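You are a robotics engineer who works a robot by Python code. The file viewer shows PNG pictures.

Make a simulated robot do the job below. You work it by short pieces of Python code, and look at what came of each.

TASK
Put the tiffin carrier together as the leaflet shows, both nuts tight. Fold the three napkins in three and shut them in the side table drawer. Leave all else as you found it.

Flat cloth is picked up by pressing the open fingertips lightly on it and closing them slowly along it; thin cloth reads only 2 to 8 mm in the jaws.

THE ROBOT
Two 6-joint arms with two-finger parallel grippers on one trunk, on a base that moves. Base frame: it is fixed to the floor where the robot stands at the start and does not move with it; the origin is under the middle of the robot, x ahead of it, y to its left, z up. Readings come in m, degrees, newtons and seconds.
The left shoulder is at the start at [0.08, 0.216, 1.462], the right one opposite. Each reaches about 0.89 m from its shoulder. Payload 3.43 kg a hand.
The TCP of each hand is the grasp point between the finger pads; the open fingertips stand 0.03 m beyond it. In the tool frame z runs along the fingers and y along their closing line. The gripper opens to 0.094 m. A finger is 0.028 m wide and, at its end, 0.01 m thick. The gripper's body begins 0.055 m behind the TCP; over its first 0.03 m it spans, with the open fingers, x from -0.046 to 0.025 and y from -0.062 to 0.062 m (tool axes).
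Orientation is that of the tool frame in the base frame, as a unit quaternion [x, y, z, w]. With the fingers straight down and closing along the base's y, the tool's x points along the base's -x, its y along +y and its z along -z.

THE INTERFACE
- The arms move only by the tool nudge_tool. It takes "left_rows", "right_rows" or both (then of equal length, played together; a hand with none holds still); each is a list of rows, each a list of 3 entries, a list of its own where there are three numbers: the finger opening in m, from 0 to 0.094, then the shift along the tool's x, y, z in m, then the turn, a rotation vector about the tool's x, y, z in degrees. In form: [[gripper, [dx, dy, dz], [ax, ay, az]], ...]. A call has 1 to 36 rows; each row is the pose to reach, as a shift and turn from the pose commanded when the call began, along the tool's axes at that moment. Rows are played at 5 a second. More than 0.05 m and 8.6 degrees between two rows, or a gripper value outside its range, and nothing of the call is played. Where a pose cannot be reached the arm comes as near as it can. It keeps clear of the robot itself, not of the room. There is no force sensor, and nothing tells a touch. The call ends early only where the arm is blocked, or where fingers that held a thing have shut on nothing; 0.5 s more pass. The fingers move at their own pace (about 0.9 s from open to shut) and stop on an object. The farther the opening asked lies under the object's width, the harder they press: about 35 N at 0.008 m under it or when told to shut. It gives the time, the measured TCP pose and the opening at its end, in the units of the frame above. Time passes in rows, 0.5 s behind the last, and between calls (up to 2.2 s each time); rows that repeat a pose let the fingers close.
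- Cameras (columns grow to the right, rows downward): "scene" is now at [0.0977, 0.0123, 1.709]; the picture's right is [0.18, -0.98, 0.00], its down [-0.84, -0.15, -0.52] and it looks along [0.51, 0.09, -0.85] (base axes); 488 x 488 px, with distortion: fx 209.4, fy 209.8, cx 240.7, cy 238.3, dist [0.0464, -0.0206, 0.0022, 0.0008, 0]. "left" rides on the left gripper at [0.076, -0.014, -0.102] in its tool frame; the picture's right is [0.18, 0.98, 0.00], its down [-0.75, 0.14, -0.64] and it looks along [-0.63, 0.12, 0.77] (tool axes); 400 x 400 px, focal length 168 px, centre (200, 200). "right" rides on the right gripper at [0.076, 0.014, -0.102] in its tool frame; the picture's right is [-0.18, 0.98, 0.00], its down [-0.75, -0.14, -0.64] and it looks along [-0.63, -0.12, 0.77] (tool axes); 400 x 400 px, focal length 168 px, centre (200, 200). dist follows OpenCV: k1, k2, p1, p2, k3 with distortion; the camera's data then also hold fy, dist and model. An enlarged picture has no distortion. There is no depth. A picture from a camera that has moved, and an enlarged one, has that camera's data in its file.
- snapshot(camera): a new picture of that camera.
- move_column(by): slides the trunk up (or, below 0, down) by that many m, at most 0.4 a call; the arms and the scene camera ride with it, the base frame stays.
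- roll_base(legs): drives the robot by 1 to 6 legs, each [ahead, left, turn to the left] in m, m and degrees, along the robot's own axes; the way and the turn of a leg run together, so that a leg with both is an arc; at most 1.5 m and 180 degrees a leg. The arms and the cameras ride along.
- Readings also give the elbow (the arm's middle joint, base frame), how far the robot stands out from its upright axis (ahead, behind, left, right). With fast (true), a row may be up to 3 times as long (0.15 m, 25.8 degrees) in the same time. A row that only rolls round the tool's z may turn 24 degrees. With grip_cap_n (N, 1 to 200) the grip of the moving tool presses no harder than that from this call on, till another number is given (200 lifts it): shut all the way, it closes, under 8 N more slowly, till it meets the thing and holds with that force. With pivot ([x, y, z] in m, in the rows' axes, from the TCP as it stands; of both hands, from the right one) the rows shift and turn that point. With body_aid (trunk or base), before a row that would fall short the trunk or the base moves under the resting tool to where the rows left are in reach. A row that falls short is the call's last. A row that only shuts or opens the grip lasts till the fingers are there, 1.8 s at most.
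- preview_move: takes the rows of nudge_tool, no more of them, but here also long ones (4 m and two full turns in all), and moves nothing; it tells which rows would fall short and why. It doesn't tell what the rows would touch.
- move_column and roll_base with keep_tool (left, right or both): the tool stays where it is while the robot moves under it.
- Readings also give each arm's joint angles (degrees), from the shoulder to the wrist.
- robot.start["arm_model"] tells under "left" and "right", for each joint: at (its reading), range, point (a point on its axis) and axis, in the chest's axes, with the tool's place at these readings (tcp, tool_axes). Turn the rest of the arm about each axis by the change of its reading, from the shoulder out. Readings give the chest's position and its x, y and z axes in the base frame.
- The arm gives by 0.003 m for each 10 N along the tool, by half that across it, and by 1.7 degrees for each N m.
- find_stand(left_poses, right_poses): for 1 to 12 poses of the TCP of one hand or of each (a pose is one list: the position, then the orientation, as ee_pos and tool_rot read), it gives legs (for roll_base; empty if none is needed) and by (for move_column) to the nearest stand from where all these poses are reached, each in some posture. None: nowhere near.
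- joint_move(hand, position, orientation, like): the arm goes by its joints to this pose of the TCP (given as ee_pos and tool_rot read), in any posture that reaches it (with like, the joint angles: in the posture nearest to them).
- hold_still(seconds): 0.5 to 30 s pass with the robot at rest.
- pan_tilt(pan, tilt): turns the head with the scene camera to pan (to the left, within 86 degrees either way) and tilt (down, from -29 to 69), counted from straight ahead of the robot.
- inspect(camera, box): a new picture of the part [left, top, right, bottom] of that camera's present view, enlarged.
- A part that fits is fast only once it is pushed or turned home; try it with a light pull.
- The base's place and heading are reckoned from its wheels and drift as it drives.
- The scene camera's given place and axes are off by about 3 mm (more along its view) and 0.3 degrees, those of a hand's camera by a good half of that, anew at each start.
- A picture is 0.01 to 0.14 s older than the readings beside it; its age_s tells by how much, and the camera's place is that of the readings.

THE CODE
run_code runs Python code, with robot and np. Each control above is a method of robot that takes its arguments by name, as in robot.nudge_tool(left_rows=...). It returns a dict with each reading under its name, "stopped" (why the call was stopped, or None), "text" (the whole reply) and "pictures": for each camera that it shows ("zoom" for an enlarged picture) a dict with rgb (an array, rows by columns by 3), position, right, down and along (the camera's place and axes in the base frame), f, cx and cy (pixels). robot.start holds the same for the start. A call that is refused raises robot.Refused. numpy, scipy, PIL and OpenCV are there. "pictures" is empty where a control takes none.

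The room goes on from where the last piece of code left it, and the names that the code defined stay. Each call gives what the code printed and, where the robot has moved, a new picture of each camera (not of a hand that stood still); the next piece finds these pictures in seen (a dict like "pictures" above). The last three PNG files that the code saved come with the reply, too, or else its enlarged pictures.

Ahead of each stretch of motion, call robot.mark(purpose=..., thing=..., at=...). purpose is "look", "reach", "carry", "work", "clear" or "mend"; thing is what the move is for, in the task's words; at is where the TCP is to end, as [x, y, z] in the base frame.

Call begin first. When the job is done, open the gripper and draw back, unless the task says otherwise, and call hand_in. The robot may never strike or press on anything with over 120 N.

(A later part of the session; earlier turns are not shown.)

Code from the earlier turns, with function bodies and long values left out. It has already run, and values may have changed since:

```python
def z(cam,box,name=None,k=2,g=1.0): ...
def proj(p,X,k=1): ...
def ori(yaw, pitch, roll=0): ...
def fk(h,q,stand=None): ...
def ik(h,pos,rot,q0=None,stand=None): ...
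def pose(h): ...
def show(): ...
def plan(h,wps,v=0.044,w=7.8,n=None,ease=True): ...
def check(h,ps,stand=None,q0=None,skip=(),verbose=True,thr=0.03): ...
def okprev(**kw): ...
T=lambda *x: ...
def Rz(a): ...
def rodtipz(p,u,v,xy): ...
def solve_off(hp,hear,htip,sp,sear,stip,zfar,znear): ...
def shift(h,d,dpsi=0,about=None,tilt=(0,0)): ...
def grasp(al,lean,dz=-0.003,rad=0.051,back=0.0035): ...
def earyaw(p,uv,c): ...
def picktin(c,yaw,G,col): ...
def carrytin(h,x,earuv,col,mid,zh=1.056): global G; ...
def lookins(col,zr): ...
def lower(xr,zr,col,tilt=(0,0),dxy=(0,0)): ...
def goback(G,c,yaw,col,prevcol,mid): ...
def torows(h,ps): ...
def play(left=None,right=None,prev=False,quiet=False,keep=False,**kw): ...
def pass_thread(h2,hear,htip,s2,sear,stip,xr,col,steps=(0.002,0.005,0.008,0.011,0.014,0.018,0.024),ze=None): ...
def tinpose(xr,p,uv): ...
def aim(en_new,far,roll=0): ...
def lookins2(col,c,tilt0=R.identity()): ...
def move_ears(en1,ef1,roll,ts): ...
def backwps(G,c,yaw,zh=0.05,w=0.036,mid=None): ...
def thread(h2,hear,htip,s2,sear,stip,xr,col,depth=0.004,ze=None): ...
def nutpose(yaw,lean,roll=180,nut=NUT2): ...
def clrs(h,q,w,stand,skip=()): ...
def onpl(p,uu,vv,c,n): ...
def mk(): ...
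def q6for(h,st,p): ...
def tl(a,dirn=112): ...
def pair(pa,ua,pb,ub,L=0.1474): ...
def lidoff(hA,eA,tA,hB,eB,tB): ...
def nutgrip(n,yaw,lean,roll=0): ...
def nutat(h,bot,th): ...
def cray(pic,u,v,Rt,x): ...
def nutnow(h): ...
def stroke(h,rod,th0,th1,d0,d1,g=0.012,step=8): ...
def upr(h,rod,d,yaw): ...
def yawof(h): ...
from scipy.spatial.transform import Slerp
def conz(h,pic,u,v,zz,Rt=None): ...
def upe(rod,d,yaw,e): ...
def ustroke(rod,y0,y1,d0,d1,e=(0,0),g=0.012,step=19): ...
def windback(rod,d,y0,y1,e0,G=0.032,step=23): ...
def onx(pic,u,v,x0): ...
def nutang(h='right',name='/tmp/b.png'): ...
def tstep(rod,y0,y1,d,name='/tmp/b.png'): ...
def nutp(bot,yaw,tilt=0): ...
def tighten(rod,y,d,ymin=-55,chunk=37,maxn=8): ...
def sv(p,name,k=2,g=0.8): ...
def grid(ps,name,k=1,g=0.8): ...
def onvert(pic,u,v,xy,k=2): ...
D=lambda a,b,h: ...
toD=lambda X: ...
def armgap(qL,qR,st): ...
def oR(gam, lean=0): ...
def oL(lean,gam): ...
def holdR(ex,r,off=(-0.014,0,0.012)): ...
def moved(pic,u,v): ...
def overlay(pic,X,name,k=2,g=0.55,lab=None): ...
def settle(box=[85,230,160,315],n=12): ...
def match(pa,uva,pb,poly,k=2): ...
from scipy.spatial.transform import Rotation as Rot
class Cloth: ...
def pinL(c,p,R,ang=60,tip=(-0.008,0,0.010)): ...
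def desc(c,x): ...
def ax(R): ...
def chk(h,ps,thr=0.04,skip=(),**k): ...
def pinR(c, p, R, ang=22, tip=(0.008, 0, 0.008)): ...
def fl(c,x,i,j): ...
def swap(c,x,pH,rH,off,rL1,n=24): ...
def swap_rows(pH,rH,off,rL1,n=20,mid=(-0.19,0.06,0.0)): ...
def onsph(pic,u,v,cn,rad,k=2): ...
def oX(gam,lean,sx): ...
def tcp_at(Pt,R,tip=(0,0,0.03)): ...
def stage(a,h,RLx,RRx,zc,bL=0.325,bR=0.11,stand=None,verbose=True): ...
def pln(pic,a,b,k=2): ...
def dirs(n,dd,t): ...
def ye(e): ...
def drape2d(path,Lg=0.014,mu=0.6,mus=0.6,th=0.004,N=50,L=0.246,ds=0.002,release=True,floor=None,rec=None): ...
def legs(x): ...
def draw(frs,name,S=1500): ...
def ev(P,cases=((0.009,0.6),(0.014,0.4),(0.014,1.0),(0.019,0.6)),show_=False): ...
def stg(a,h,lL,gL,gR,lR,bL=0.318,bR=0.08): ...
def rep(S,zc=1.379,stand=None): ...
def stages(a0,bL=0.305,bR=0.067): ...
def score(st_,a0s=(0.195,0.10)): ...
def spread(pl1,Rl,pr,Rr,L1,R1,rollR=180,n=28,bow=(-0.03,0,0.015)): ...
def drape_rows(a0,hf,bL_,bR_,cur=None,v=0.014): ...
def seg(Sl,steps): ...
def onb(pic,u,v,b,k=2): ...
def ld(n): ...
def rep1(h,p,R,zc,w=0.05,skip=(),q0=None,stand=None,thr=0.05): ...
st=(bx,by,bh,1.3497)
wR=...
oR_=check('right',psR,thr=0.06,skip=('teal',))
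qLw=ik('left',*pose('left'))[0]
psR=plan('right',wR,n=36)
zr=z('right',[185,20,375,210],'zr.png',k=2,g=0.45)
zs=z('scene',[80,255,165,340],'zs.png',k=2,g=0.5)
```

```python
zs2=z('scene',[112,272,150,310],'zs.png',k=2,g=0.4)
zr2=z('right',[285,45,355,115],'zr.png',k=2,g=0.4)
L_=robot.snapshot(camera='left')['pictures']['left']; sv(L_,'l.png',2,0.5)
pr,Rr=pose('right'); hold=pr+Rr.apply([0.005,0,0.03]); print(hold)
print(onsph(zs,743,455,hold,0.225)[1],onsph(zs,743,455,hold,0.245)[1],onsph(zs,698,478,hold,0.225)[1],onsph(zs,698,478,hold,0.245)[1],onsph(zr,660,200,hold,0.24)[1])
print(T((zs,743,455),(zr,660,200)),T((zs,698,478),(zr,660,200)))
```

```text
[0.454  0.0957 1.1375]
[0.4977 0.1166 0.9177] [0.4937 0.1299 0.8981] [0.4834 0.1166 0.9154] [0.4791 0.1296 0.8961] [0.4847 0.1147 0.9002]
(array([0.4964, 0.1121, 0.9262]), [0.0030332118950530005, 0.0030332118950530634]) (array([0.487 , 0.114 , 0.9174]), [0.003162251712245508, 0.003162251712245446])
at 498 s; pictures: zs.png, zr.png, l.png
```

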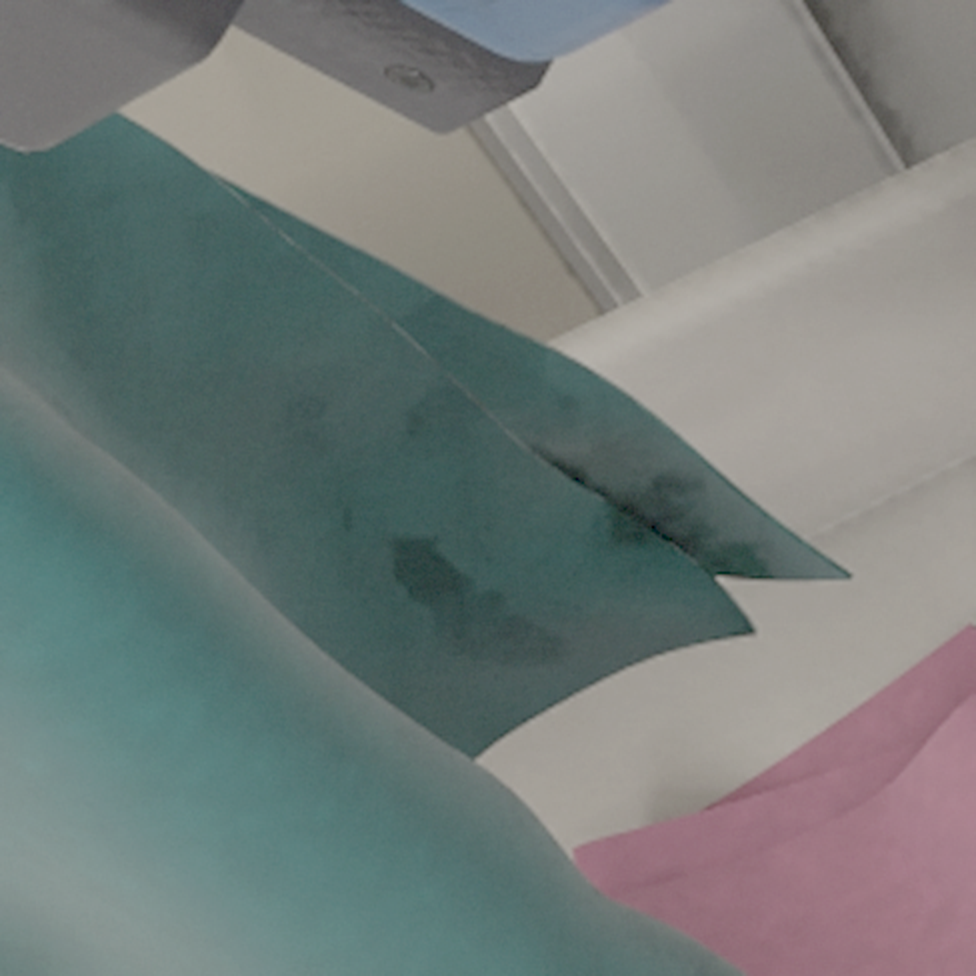

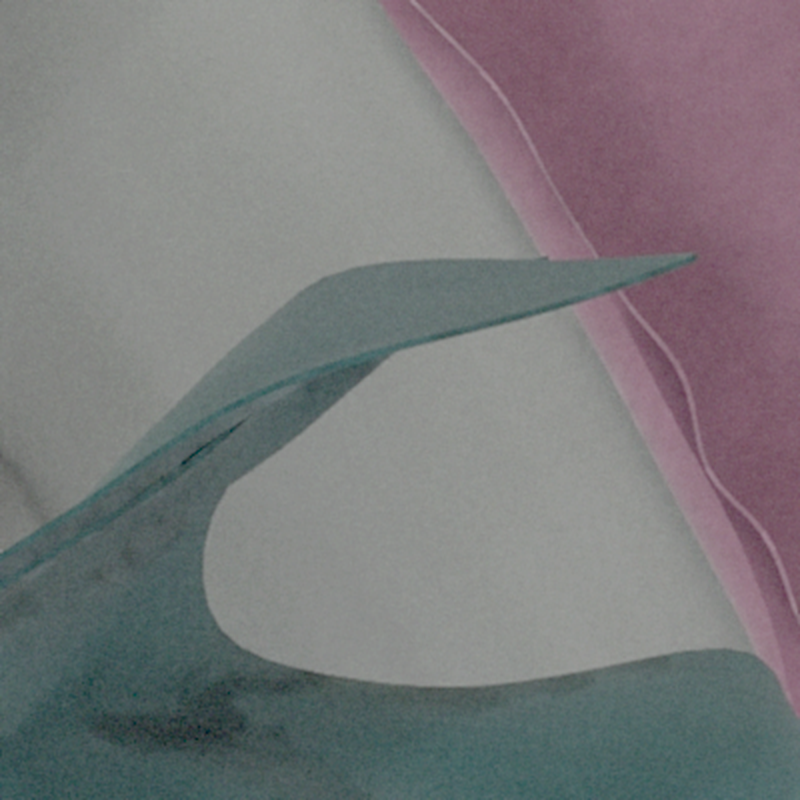

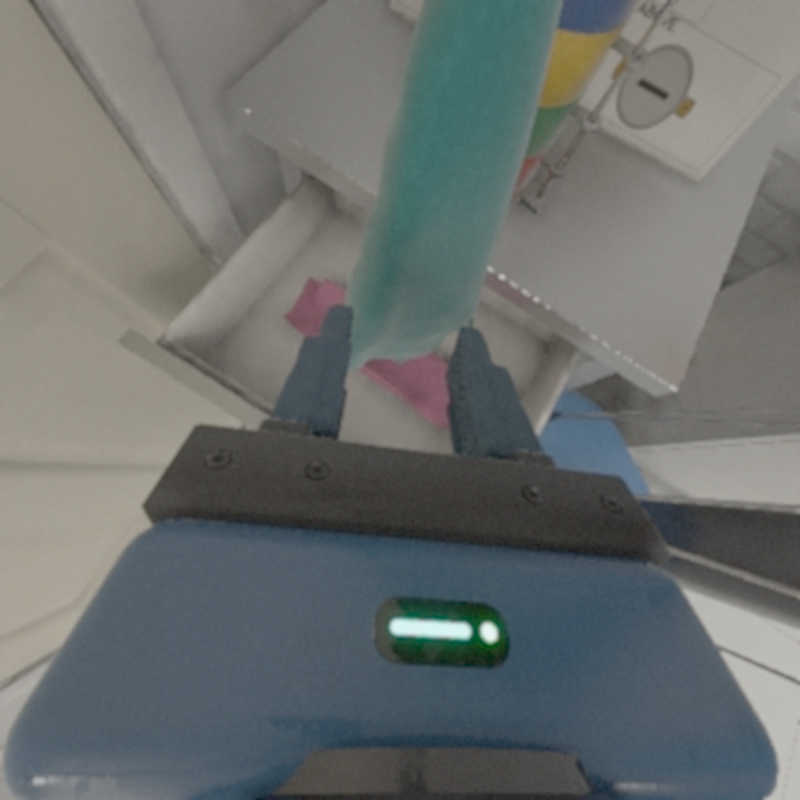

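```python
pr,Rr=pose('right'); pl,Rl=pose('left'); tipE=np.array([0.0,0,0.03])
n=20; ts=[0.6*s+0.4*(3*s*s-2*s**3) for s in np.linspace(0,1,n+1)[1:]]
c0=pr+Rr.apply(tipE); c1=np.array([0.46,0.105,1.16])
psR=[]
for t in ts:
    R=ori(145-22*t,50+2*t,-90+117*t); psR.append((c0+(c1-c0)*t-R.apply(tipE),R,0.0))
rPre=ori(44,60,180); pPre=np.array([0.362,-0.008,0.965]); sl=Slerp([0,1],Rot.concatenate([Rl,rPre]))
psL=[(pl+(pPre-pl)*min(1,t*1.6),sl(min(1,t*1.6)),0.04) for t in ts]
print(max(np.degrees((a[1].inv()*b[1]).magnitude()) for a,b in zip(psR,psR[1:])))
oR_=check('right',psR,thr=0.06); oL_=check('left',psL,thr=0.06); g=min(armgap(a,b,st) for a,b in zip(oL_[0],oR_[0])); print(g)
if oR_[1]<1e-3 and g>0.04 and okprev(left=psL,right=psR):
    robot.mark(purpose='reach',thing='second corner of the teal napkin',at=[float(v) for v in pPre])
    r=play(left=psL,right=psR); show()
```

```text
7.9060180027986116
right 20 rows, ik err 0.0 q end [-36.  29.   0. 120.  -5. -97.  30.] min [-36.  28.   0. 118.  -5. -98. -99.] max [-29.  29.   0. 120.  17. -97.  30.] step 8.0
   near: {}
left 20 rows, ik err 0.0 q end [ 28.  -8.   0. 119.  57. -90. 115.] min [  24.   -8.    0.  112.   54. -103.  115.] max [ 28.   7.   0. 119.  57. -90. 116.] step 1.0
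   near: {}
0.116
20 rows: every row is in reach
left 20 rows; off mm [ 0.1 -0.1 -0.4] deg [0.01 0.07 0.1 ] w 0.0398
right 20 rows; off mm [ 0.  -0.3  0.3] deg [-0.02 -0.07 -0.07] w 0.002
left [ 0.3621 -0.0081  0.9646] z [ 0.621  0.603 -0.501] y [ 0.696 -0.718 -0.001] w 0.0398 q [27.6, -8.1, 0.0, 119.6, 57.3, -89.5, 115.1] elb [0.392, -0.398, 0.986]
right [0.4729 0.0849 1.1788] z [-0.428  0.661 -0.616] y [-0.9   -0.25   0.357] w 0.002 q [-36.2, 29.2, 0.0, 120.0, -4.9, -97.4, 30.1] elb [0.683, -0.202, 1.052]
base [0.6034, -0.4555, 92.9] chest [0.6033, -0.4547, 1.3497] out [0.58, 0.36, 0.42, 0.33] t 502.3
at 502 s; pictures: scene, right, left
```

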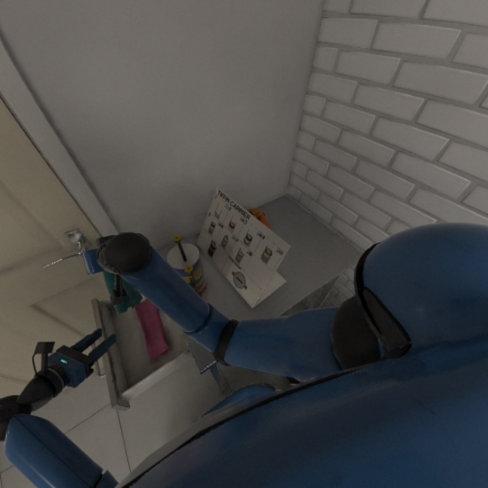

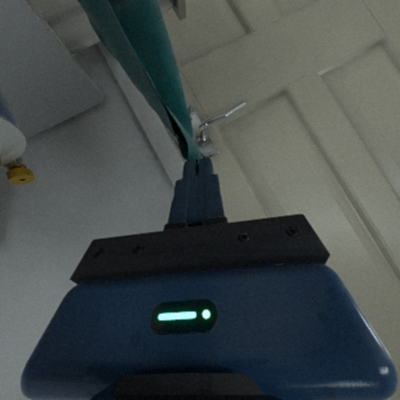

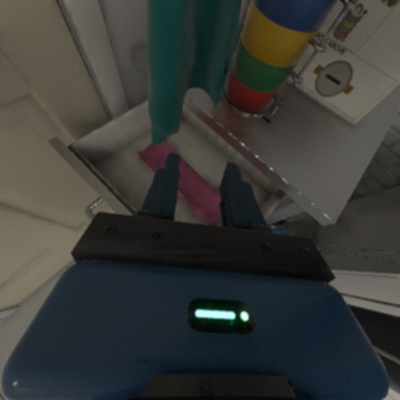

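```python
zl=z('left',[115,0,275,160],'zl.png',k=2,g=0.45)
zr=z('right',[60,0,240,180],'zr.png',k=2,g=0.45)
zs=z('scene',[90,260,155,325],'zs.png',k=2,g=0.45)
```

```text
at 503 s; pictures: zl.png, zr.png, zs.png
```

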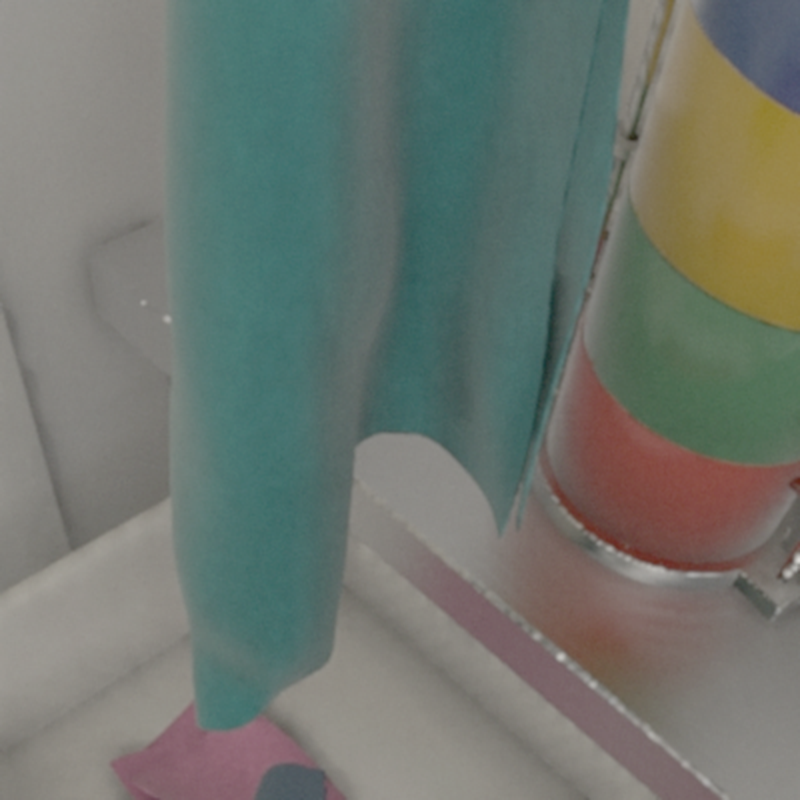

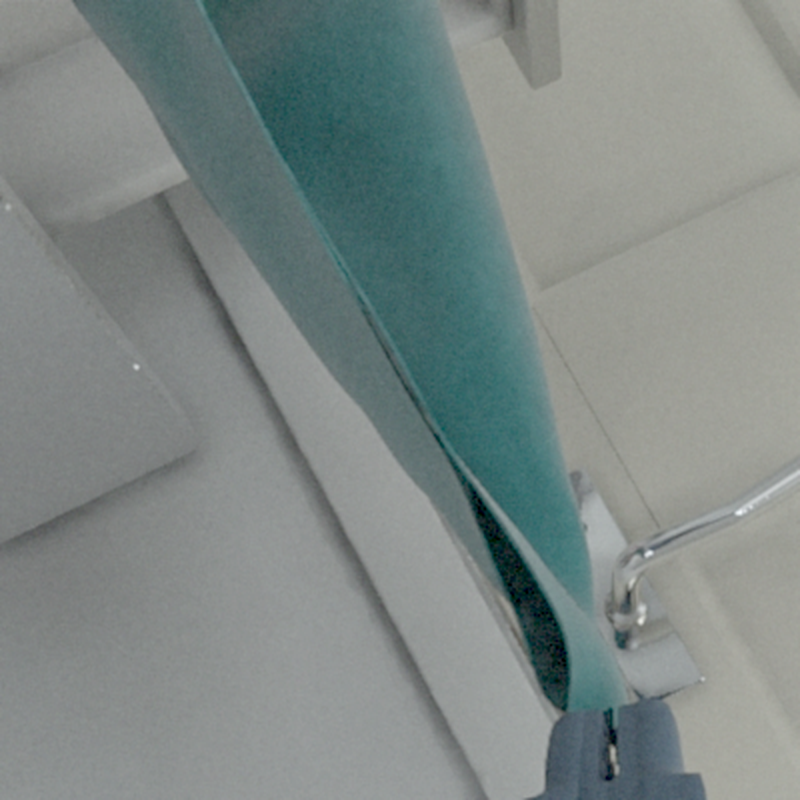

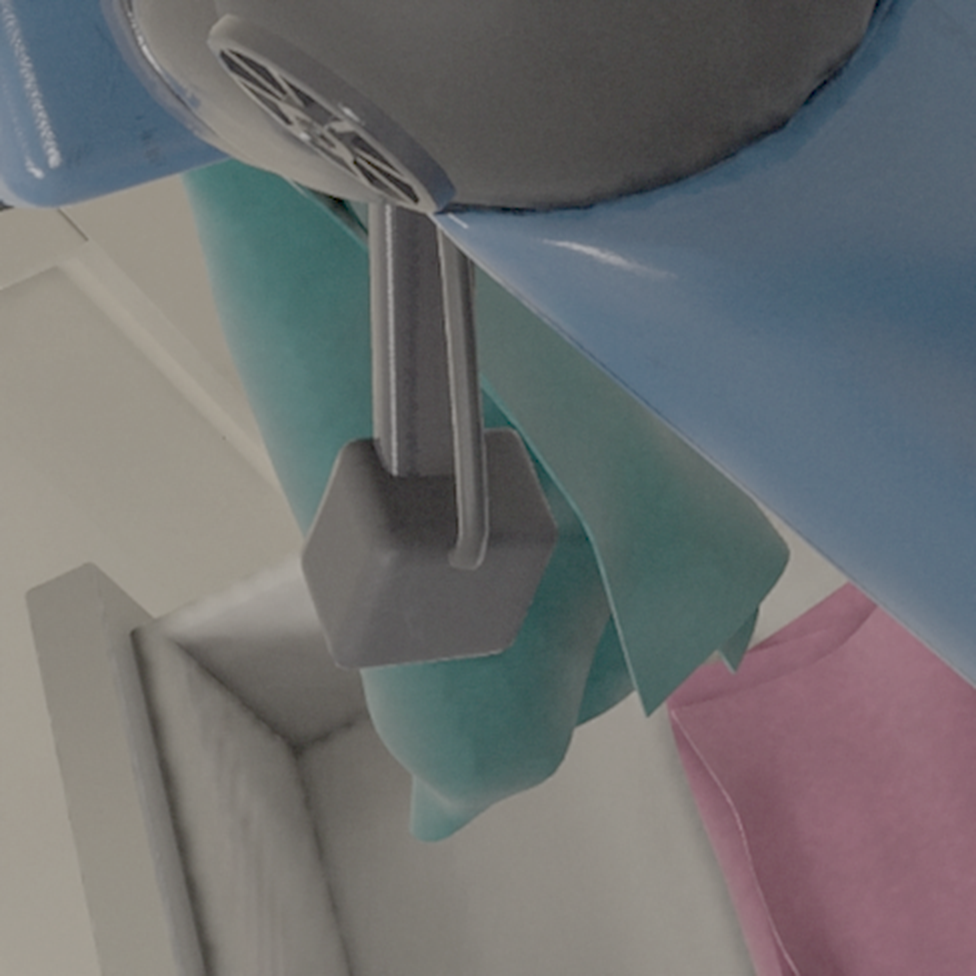

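```python
print('A',T((zs,648,716),(zl,519,530))); print('C',T((zs,735,672),(zl,500,535)))
print('swap',T((zs,648,716),(zl,500,535)),T((zs,735,672),(zl,519,530)))
zl2=z('left',[180,55,245,120],'zl.png',k=2,g=0.45)
zs2=z('scene',[124,288,150,314],'zs.png',k=2,g=0.45)
```

```text
A (array([0.4597, 0.0679, 0.9402]), [0.002195578568308733, 0.0021955785683085457])
C (array([0.4736, 0.0825, 0.9206]), [0.001890858692533449, 0.0018908586925334783])
swap (array([0.4584, 0.0713, 0.936 ]), [0.0015711547813077927, 0.0015711547813078563]) (array([0.4749, 0.0787, 0.9254]), [0.0025787010809437683, 0.0025787010809437357])
at 503 s; pictures: zl.png, zs.png
```

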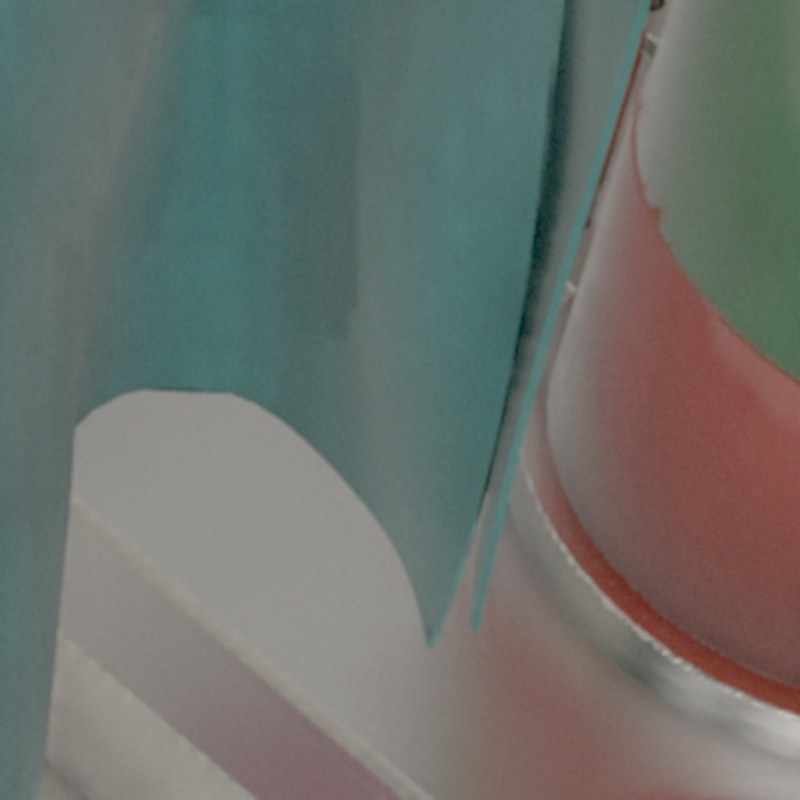

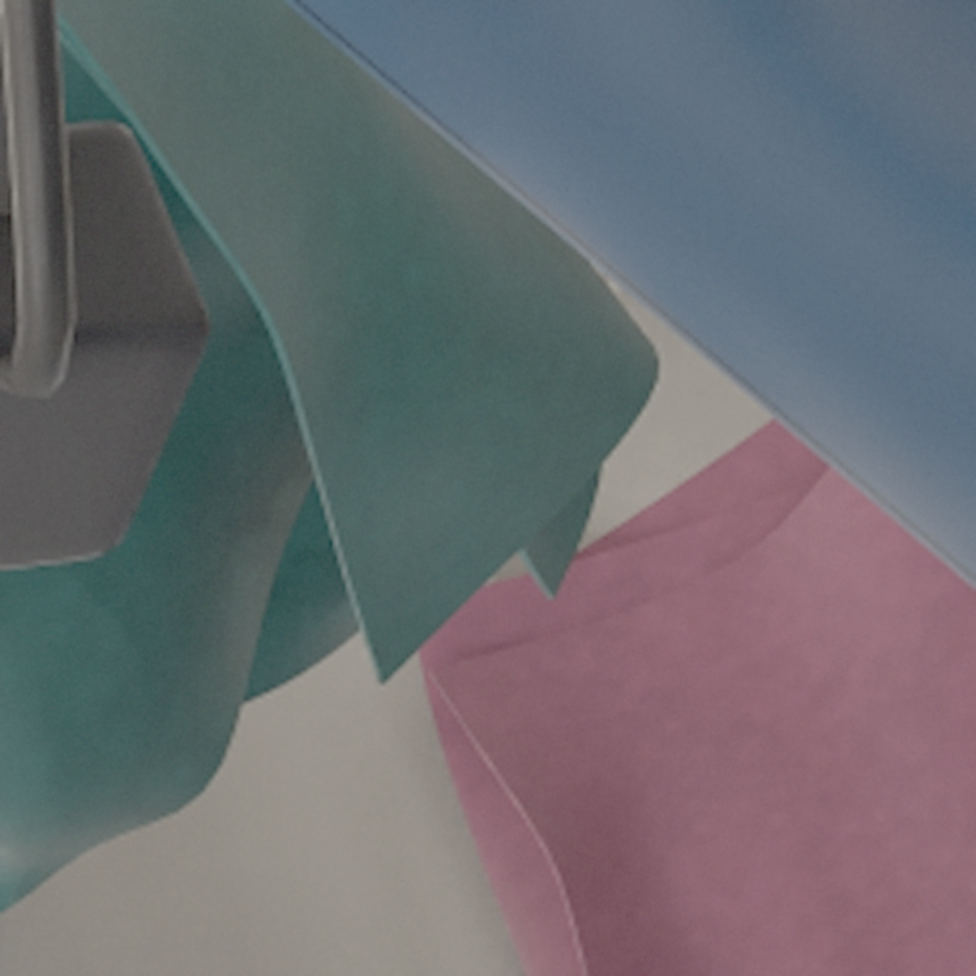

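```python
Cc=T((zs2,553,599),(zl2,431,648))[0]; Ac=T((zs2,383,683),(zl2,475,628))[0]; print(Cc,Ac)
n1,d1=pln(zs2,(383,683),(522,548)); n2,d2=pln(zl2,(475,628),(600,170)); eAb=dirs(n1,d1,n2); print('A bottom edge',ye(eAb))
m1,e1=pln(zs2,(553,599),(600,470)); m2,e2=pln(zl2,(431,648),(390,530)); print('C bottom edge',ye(dirs(m1,e1,m2)))
m1,e1=pln(zs2,(553,599),(522,548)); m2,e2=pln(zl2,(431,648),(490,480)); print('C top edge',ye(dirs(m1,e1,m2)))
rG=ori(45,84,180); pG=Cc-rG.apply([0.005,0,0.018]); print(pG,'A in tool',rG.inv().apply(Ac-pG),rG.inv().apply(Ac+0.03*eAb-pG))
pPre=pG-rG.apply([0.003,0,0.055])
psL=plan('left',[(pPre,rG,0.032)],v=0.025); o=check('left',psL,thr=0.05); print(armgap(o[0][-1],ik('right',*pose('right'))[0],st),ik('left',pG,rG))
```

```text
[0.4734 0.0822 0.9201] [0.4595 0.0678 0.9401]
A bottom edge yaw 36 el -8
C bottom edge yaw 62 el -2
C top edge yaw -10 el 86
[0.4604 0.0691 0.917 ] A in tool [ 0.0228  0.0002 -0.004 ] [0.0215 0.0051 0.0256]
left 5 rows, ik err 0.0 q end [ 19. -10.   0.  98.  84. -66.  91.] min [ 19. -10.   0.  98.  60. -86.  91.] max [ 27.  -9.   0. 117.  84. -66. 113.] step 8.0
   near: {}
0.191 (array([  9.4897,  -5.559 ,   0.    ,  93.7382,  84.0304, -57.3075,  91.6869]), 1.3998560945384536e-08)
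at 503 s; pictures: none, as the robot has not moved
```

```python
robot.mark(purpose='reach',thing='second corner of the teal napkin',at=[float(v) for v in pG])
r=play(left=psL)
zl=z('left',[160,110,250,200],'zl.png',k=2,g=0.45)
zs=z('scene',[105,285,150,330],'zs.png',k=2,g=0.45)
print(proj(zl,np.array([Cc,Ac]),2),proj(zs,np.array([Cc,Ac]),2))
```

```text
left 5 rows; off mm [-0.2 -0.2 -0.1] deg [-0.16 -0.19 -0.1 ] w 0.0324
[[369.8262 301.3811]
 [408.582  215.8932]] [[741.804  446.0819]
 [615.3266 509.2806]]
at 505 s; pictures: scene, left, zl.png, zs.png
```

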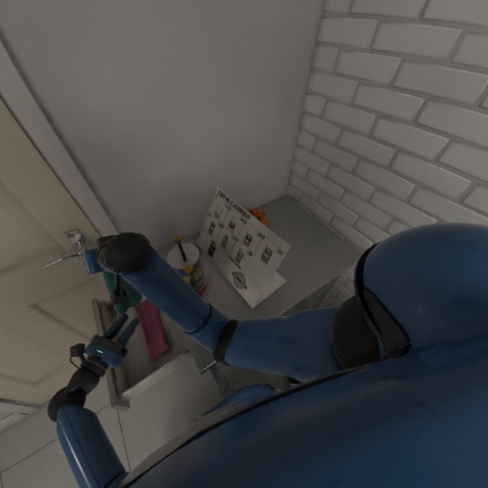

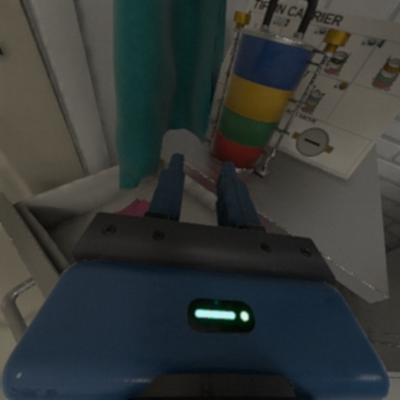

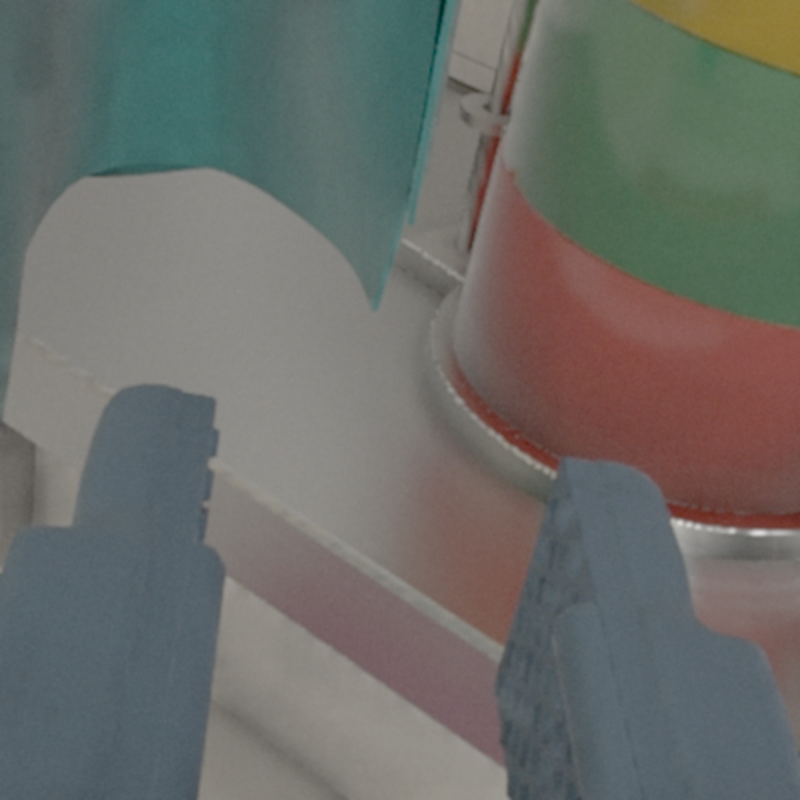

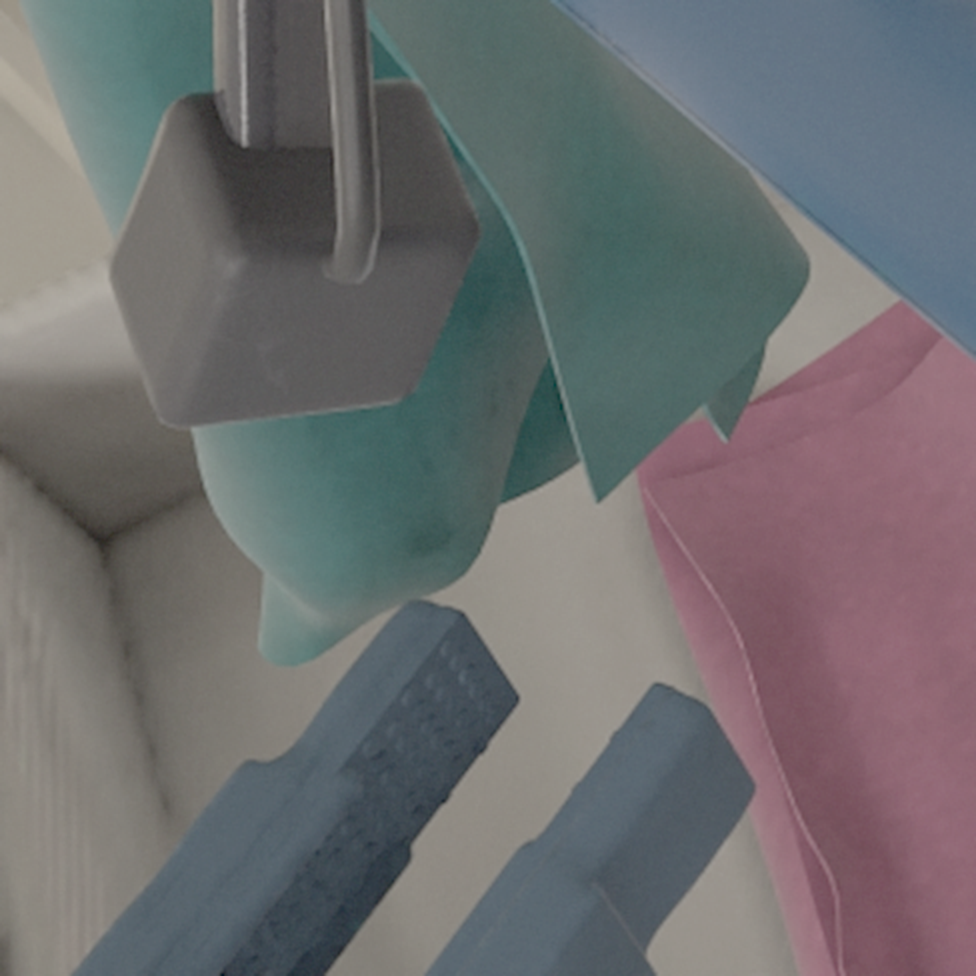

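```python
pl,Rl=pose('left')
F=np.array([pl+Rl.apply([x,-0.0177,0.03]) for x in (0.014,-0.014)]); pf=proj(zs,F,2); print(pf)
bias=pf.mean(0)-np.array([(460+519)/2,(610+698)/2]); print('bias',bias)
for nm,a,b,c_ in (('C',(728,443),(375,311),(431,648)),('A',(598,502),(412,223),(475,628))):
    X,e=T((zs,*a),(zl,*b)); Xb,eb=T((zs,a[0]+bias[0],a[1]+bias[1]),(zl,*b)); X2,e2=T((zl2,*c_),(zl,*b))
    print(nm,np.round(Rl.inv().apply(X-pl),4),np.round(e,4),'|',np.round(Rl.inv().apply(Xb-pl),4),np.round(eb,4),'|',np.round(Rl.inv().apply(X2-pl),4),np.round(e2,4))
F=np.array([pl+Rl.apply([0.014,y,0.03]) for y in (-0.0177,0.0177)]); print(proj(zl,F,2))
```

```text
[[444.8753 637.9074]
 [505.8186 728.4372]]
bias [-14.1531  29.1723]
C [ 0.0086 -0.0005  0.0721] [0.0015 0.0015] | [ 0.0095 -0.0001  0.0674] [0.0003 0.0003] | [0.0084 0.0006 0.0699] [0.0002 0.0002]
A [ 0.0267 -0.0006  0.0504] [0.0016 0.0016] | [ 0.0274 -0.0002  0.0461] [0.0005 0.0005] | [0.0267 0.0006 0.047 ] [0.0004 0.0004]
[[201.7596 384.7298]
 [566.3716 448.3576]]
at 505 s; pictures: none, as the robot has not moved
```

```python
pG=pl+Rl.apply([0.005,0,0.052])
psL=[(pl+(pG-pl)*t,Rl,0.03) for t in (0.35,0.75,1.0)]+[(pG,Rl,0.0)]
r=play(left=psL)
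zl=z('left',[165,110,245,190],'zl.png',k=2,g=0.45)
zs=z('scene',[115,285,155,325],'zs.png',k=2,g=0.45)
```

```text
left 4 rows; off mm [0.5 0.1 0.1] deg [0. 0. 0.] w 0.0016
at 507 s; pictures: scene, left, zl.png, zs.png
```

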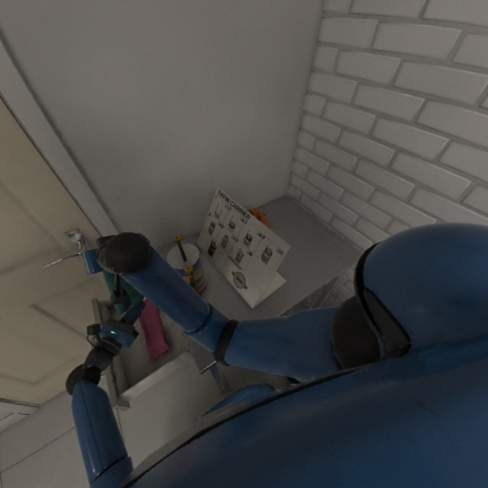

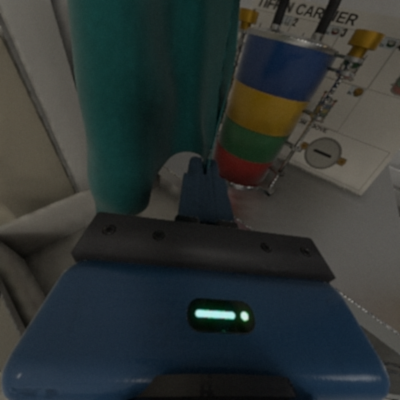

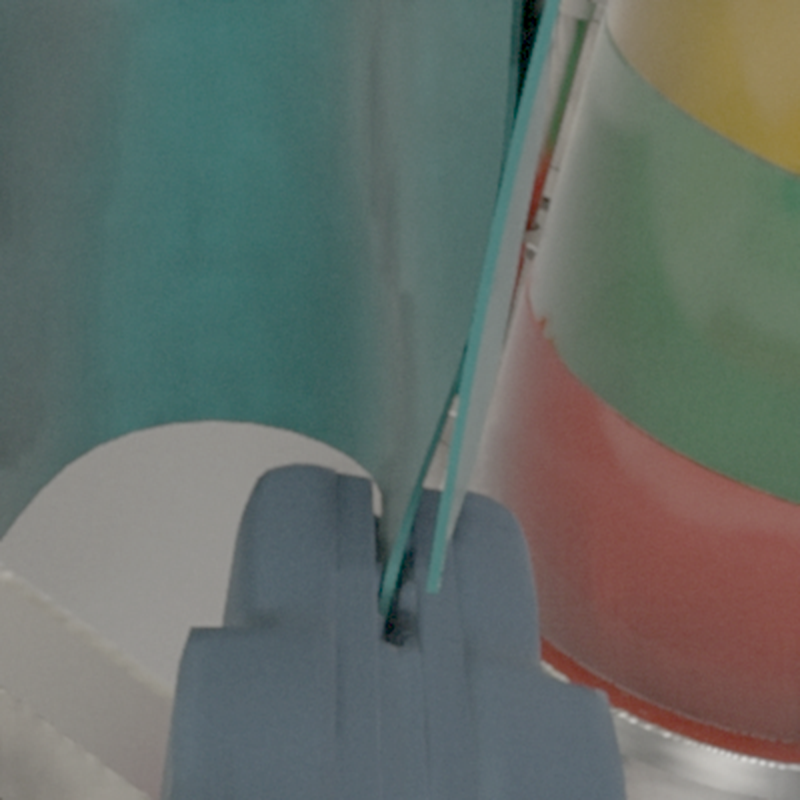

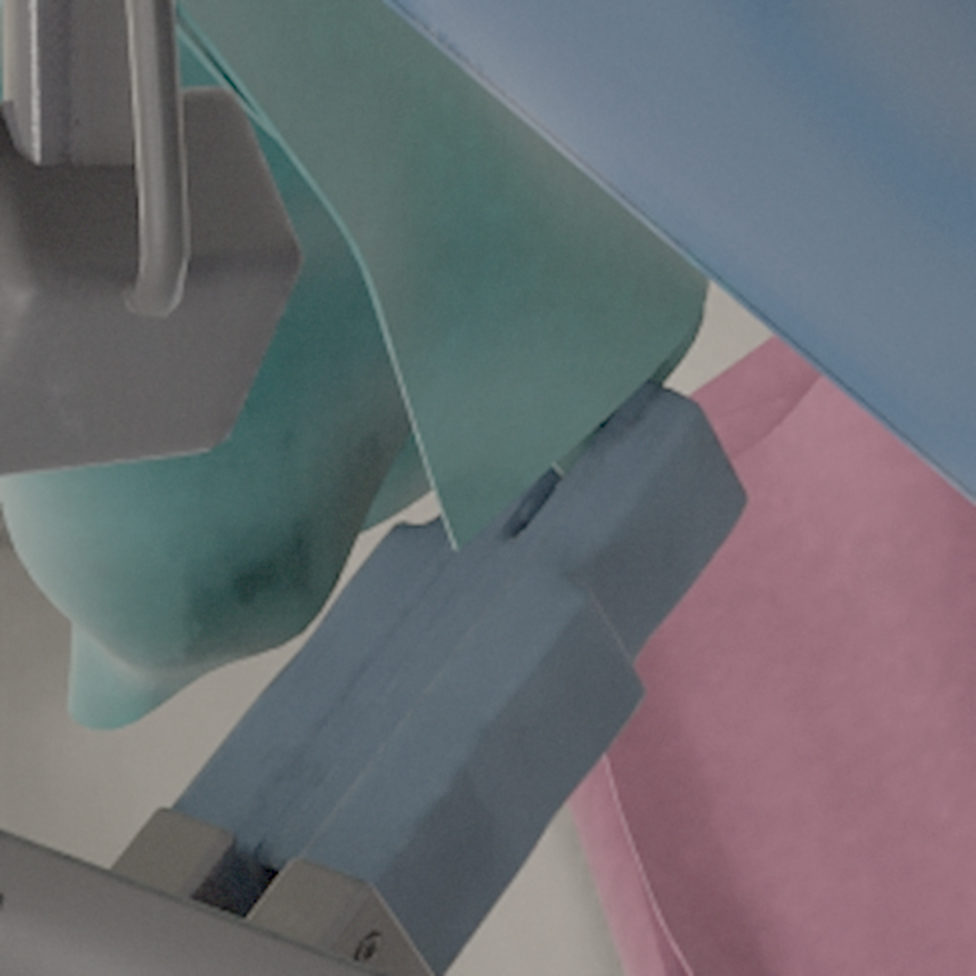

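```python
tipL=np.array([0.004,0,0.017]); tipR=np.array([-0.012,0,0.024])
def oC(gam,lean,yaw=90): return oR(gam,lean)*Rot.from_euler('z',yaw,degrees=True)
print(ax(oC(20,-20)))
def segd(P,a,b):
    t=np.clip((P-a)@(b-a)/((b-a)@(b-a)),0,1); return np.linalg.norm(P-a-t*(b-a))
o_=fk('left',np.array(ik('left',*pose('left'))[0]),st); print(type(o_),len(o_),[np.shape(v) if not isinstance(v,Rot) else 'R' for v in o_])
def stgC(a,h,lL,gL,gR,lR,da=0,dh=-0.027,bL=0.300,bR=0.066,yaw=80):
    RL_,RR_=oL(lL,gL),oC(gR,lR,yaw)
    return (D(a,bL,h)-RL_.apply(tipL),RL_,0.0),(D(a+da,bR,h+dh)-RR_.apply(tipR),RR_,0.0)
hf=0.011
KC=[stgC(0.195,0.295,30,14,22,-25),stgC(0.204,0.262+hf,30,14,22,-25),stgC(0.134,0.23+hf,33,14,22,-28),stgC(0.104,0.166+hf,34,15,22,-28),stgC(0.188,0.093+hf,27,16,20,-4,da=-0.002,dh=-0.024),stgC(0.162,0.063+hf,29,16,18,-5,da=0.012,dh=-0.018),stgC(0.110,0.036+hf,29,15,15,-5,da=0.022,dh=-0.008)]
rep(KC,1.3497)
```

```text
('x', array([-0.94, -0.  ,  0.34]), 'y', array([0.12, 0.94, 0.32]), 'z', array([-0.32,  0.34, -0.88]))
<class 'tuple'> 3 [(3,), (3, 3), (7, 3)]
L [ -4.  36.   0.  79.  27. -95.  19.] 0.0 R [-34.   6.   0. 124.   9. -97. 119.] 0.0 gap 0.038 {} {}
L [ -5.  35.   0.  77.  26. -92.  18.] 0.0 R [-32.   3.   0. 122.   9. -94. 117.] 0.0 gap 0.038 {} {}
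L [  3.  33.   0.  74.  32. -90.   9.] 0.0 R [-40.   5.   0. 112.   7. -83. 124.] 0.0 gap 0.02 {} {}
L [  7.  31.   0.  65.  34. -82.   1.] 0.0 R [-44.   6.   0. 100.   5. -71. 126.] 0.0 gap 0.015 {} {}
L [ -5.  33.   0.  51.  26. -65.   5.] 0.0 R [-44.   6.   0.  91. -10. -79. 121.] 0.0 gap 0.039 {} {}
L [ -1.  34.   0.  42.  31. -60.  -3.] 0.0 R [-44.   8.   0.  84.  -8. -76. 122.] 0.0 gap 0.056 {} {}
L [  4.  40.   0.  27.  35. -55. -14.] 0.0 R [-47.  15.   0.  73.  -7. -74. 125.] 0.0 gap 0.057 {'hand-dfront': 0.024} {'hand-dnear': 0.03}
at 507 s; pictures: none, as the robot has not moved
```

```python
KC=[stgC(0.195,0.295,33,12,20,-35,yaw=80),stgC(0.204,0.262+hf,33,12,20,-35),stgC(0.134,0.23+hf,38,12,20,-40),stgC(0.104,0.166+hf,38,13,20,-40),stgC(0.188,0.093+hf,30,15,20,-5,da=-0.002,dh=-0.024),stgC(0.162,0.063+hf,29,16,18,-6,da=0.012,dh=-0.018),stgC(0.110,0.036+hf,29,15,15,-6,da=0.022,dh=-0.008)]
rep(KC,1.3497)
def spread2(L1,R1,mid,n=22):
    pl,Rl=pose('left'); pr,Rr=pose('right'); (pL1,RL1,_),(pR1,RR1,_)=L1,R1
    sL=Slerp([0,1],Rot.concatenate([Rl,RL1])); sR=Slerp([0,1],Rot.concatenate([Rr,RR1]))
    cR0,cR1=pr+Rr.apply(tipR),pR1+RR1.apply(tipR); d0=pl+Rl.apply(tipL)-cR0; d1=pL1+RL1.apply(tipL)-cR1; m=2*np.array(mid)-0.5*(d0+d1)
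    a,b,info=[],[],[]
    for s in np.linspace(0,1,n+1)[1:]:
        t=0.7*s+0.3*(3*s*s-2*s**3); RL_,RR_=sL(t),sR(t); cR=cR0+(cR1-cR0)*(t**1.3); d=(1-t)**2*d0+2*t*(1-t)*m+t*t*d1
        a.append((cR+d-RL_.apply(tipL),RL_,0.0)); b.append((cR-RR_.apply(tipR),RR_,0.0))
        dP=cR+d-(b[-1][0]+RR_.apply([0.014,0,0.032])); info.append((np.linalg.norm(dP),np.degrees(np.arccos(-dP@RL_.apply([1,0,0])/np.linalg.norm(dP))),(cR+d)[2]))
    print(np.round(np.array(info)[::2],3).T); print('max turn',max(np.degrees((x[1].inv()*y[1]).magnitude()) for q in (a,b) for x,y in zip(q,q[1:])))
    return a,b
psL,psR=spread2(*KC[0],(-0.12,0.045,-0.125))
oL_=check('left',psL,thr=0.05); oR_=check('right',psR,thr=0.05)
print([armgap(a,b,st) for a,b in zip(oL_[0],oR_[0])][::2])
```

```text
L [ -3.  37.   0.  77.  31. -95.  18.] 0.0 R [-28.   3.   0. 124.  21. -92. 118.] 0.0 gap 0.071 {} {}
L [ -4.  36.   0.  75.  30. -92.  17.] 0.0 R [-26.   1.   0. 122.  21. -89. 115.] 0.0 gap 0.072 {} {}
L [  5.  34.   0.  71.  37. -90.   8.] 0.0 R [-34.   2.   0. 112.  21. -75. 120.] 0.0 gap 0.063 {} {}
L [  8.  33.   0.  61.  38. -83.  -1.] 0.0 R [-38.   2.   0. 100.  20. -63. 120.] 0.0 gap 0.054 {} {}
L [ -4.  34.   0.  49.  30. -65.   3.] 0.0 R [-43.   6.   0.  91.  -9. -78. 121.] 0.0 gap 0.042 {} {}
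L [ -1.  34.   0.  42.  31. -60.  -3.] 0.0 R [-43.   8.   0.  85.  -7. -75. 122.] 0.0 gap 0.056 {} {}
L [  4.  40.   0.  27.  35. -55. -14.] 0.0 R [-47.  14.   0.  74.  -6. -73. 125.] 0.0 gap 0.061 {'hand-dfront': 0.024} {'hand-dnear': 0.03}
[[ 0.221  0.207  0.194  0.183  0.173  0.165  0.159  0.161  0.172  0.194  0.223]
 [ 6.864  7.432  9.783 12.502 14.278 14.151 11.663  7.931  7.387 10.513 13.127]
 [ 0.927  0.936  0.943  0.951  0.958  0.964  0.971  0.977  0.983  0.988  0.993]]
max turn 6.489872567710806
left 22 rows, ik err 0.0 q end [ -3.  37.   0.  77.  31. -95.  18.] min [  -3.   -4.    0.   77.   31. -101.   18.] max [ 25.  37.   0.  94.  82. -63.  90.] step 5.0
   near: {}
right 22 rows, ik err 0.0 q end [-28.   3.   0. 124.  21. -92. 118.] min [ -36.    3.    0.  120.   -5. -104.   33.] max [-28.  29.   0. 124.  21. -92. 118.] step 5.0
   near: {}
[0.153, 0.15, 0.148, 0.145, 0.139, 0.13, 0.119, 0.108, 0.104, 0.107, 0.084]
at 507 s; pictures: none, as the robot has not moved
```

```python
robot.mark(purpose='work',thing='teal napkin: spread it between the hands',at=[float(v) for v in KC[0][0][0]])
r=play(left=psL,right=psR); print(r['stopped']); show()
```

```text
left 22 rows; off mm [ 0.3 -0.6  0.3] deg [ 0.19  0.09 -0.03] w 0.0016
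right 22 rows; off mm [ 0.1 -0.4 -0.1] deg [-0.19 -0.08 -0.24] w 0.002
None
left [0.489  0.2195 1.0099] z [ 0.505  0.268 -0.82 ] y [-0.834 -0.091 -0.544] w 0.0016 q [-2.9, 36.5, 0.0, 77.9, 30.5, -95.4, 18.2] elb [0.385, -0.14, 1.081]
right [ 0.5282 -0.022   0.9926] z [-0.572  0.28  -0.771] y [-0.049  0.927  0.373] w 0.002 q [-28.0, 2.9, 0.0, 124.0, 20.3, -92.1, 118.3] elb [0.787, -0.317, 0.99]
base [0.6034, -0.4555, 92.9] chest [0.604, -0.4545, 1.3497] out [0.71, 0.36, 0.37, 0.33] t 511.7
at 512 s; pictures: scene, right, left
```

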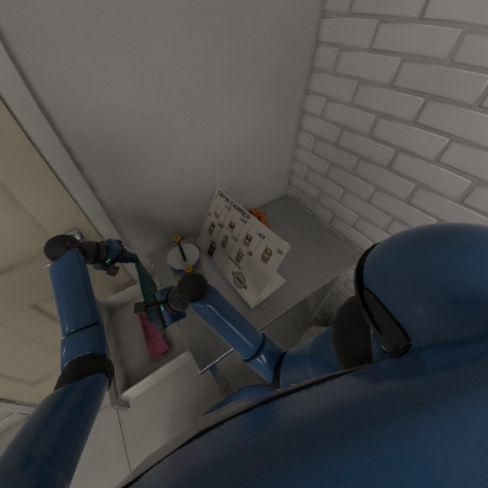

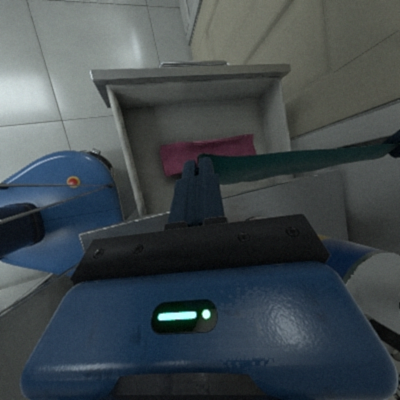

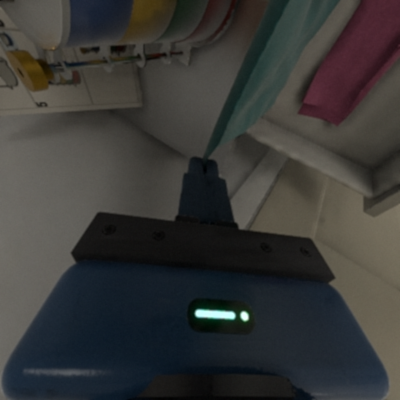

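```python
L_=robot.snapshot(camera='left')['pictures']['left']; R_=robot.snapshot(camera='right')['pictures']['right']
sv(L_,'l.png',2,0.45); sv(R_,'r.png',2,0.45)
zs=z('scene',[105,250,205,350],'zs.png',k=2,g=0.45)
```

```text
at 513 s; pictures: l.png, r.png, zs.png
```

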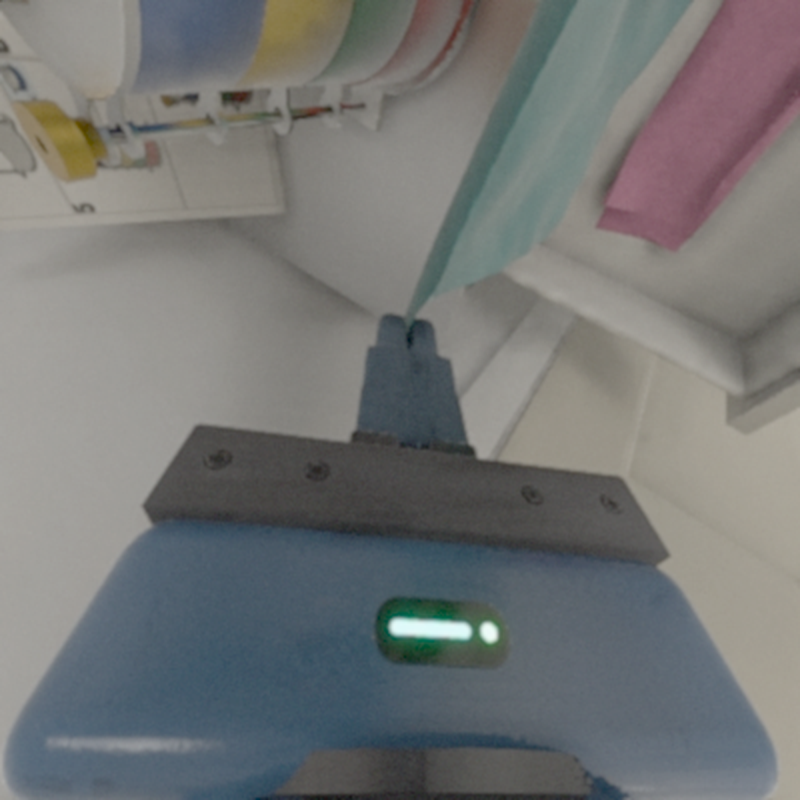

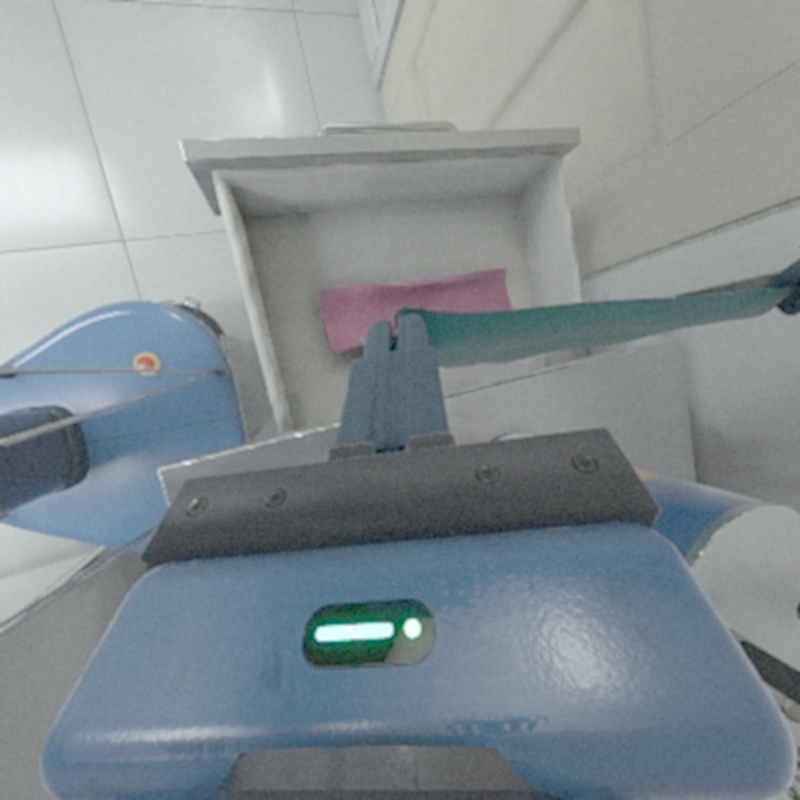

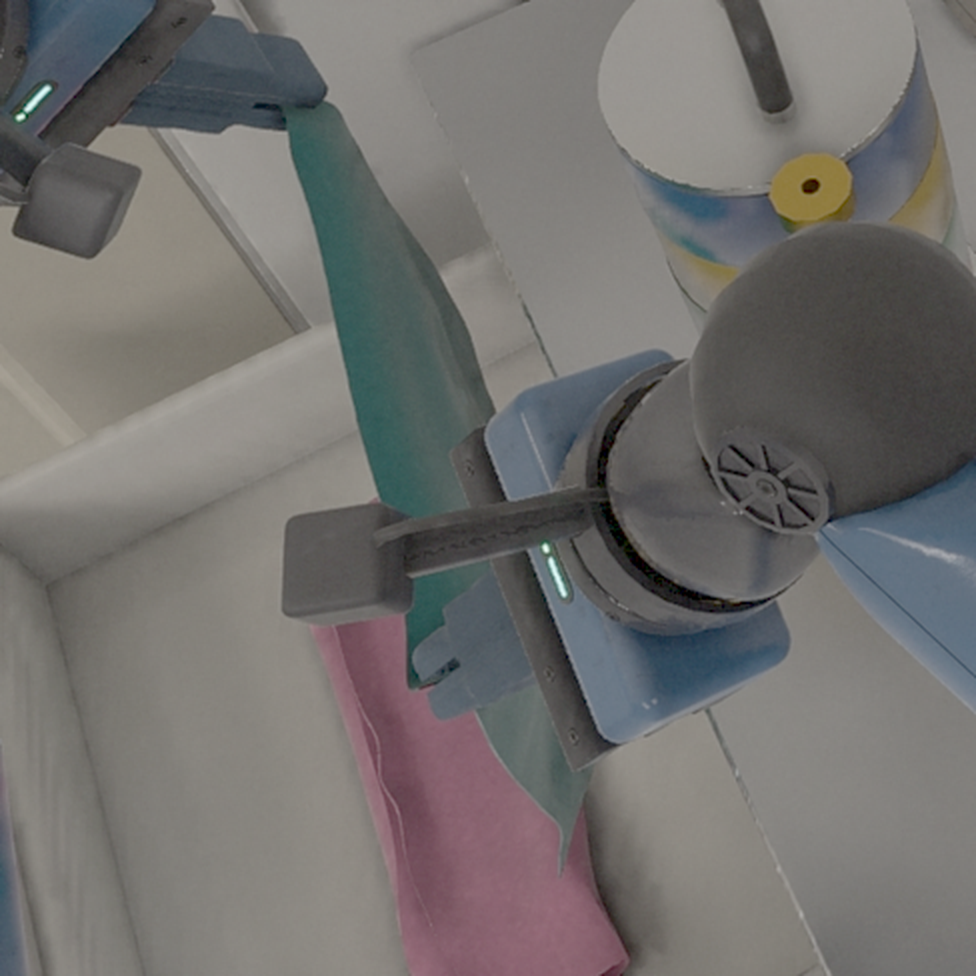

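```python
pl,Rl=pose('left'); pr,Rr=pose('right'); cL=pl+Rl.apply(tipL); cR=pr+Rr.apply(tipR); print(toD(cL),toD(cR),toD(pr+Rr.apply([0.014,0,0.032])))
for rad in (0.21,0.222): print('near',toD(onsph(zs,561,877,cR,rad)[1]))
for rad in (0.235,0.246): print('far',toD(onsph(L_,553,232,cL,rad)[1]),toD(onsph(zs,470,340,cL,rad)[1]))
zl=z('left',[190,20,360,190],'zl.png',k=2,g=0.45); zr=z('right',[170,110,400,230],'zr.png',k=2,g=0.45)
```

```text
[0.1952 0.2994 0.2952] [0.1951 0.0655 0.2679] [0.1689 0.0641 0.2751]
near [0.1625 0.0842 0.0613]
near [0.161  0.0893 0.0498]
far [0.194  0.3177 0.061 ] [0.2081 0.3318 0.0629]
far [0.1954 0.3214 0.0502] [0.2074 0.3392 0.0528]
at 514 s; pictures: zl.png, zr.png
```

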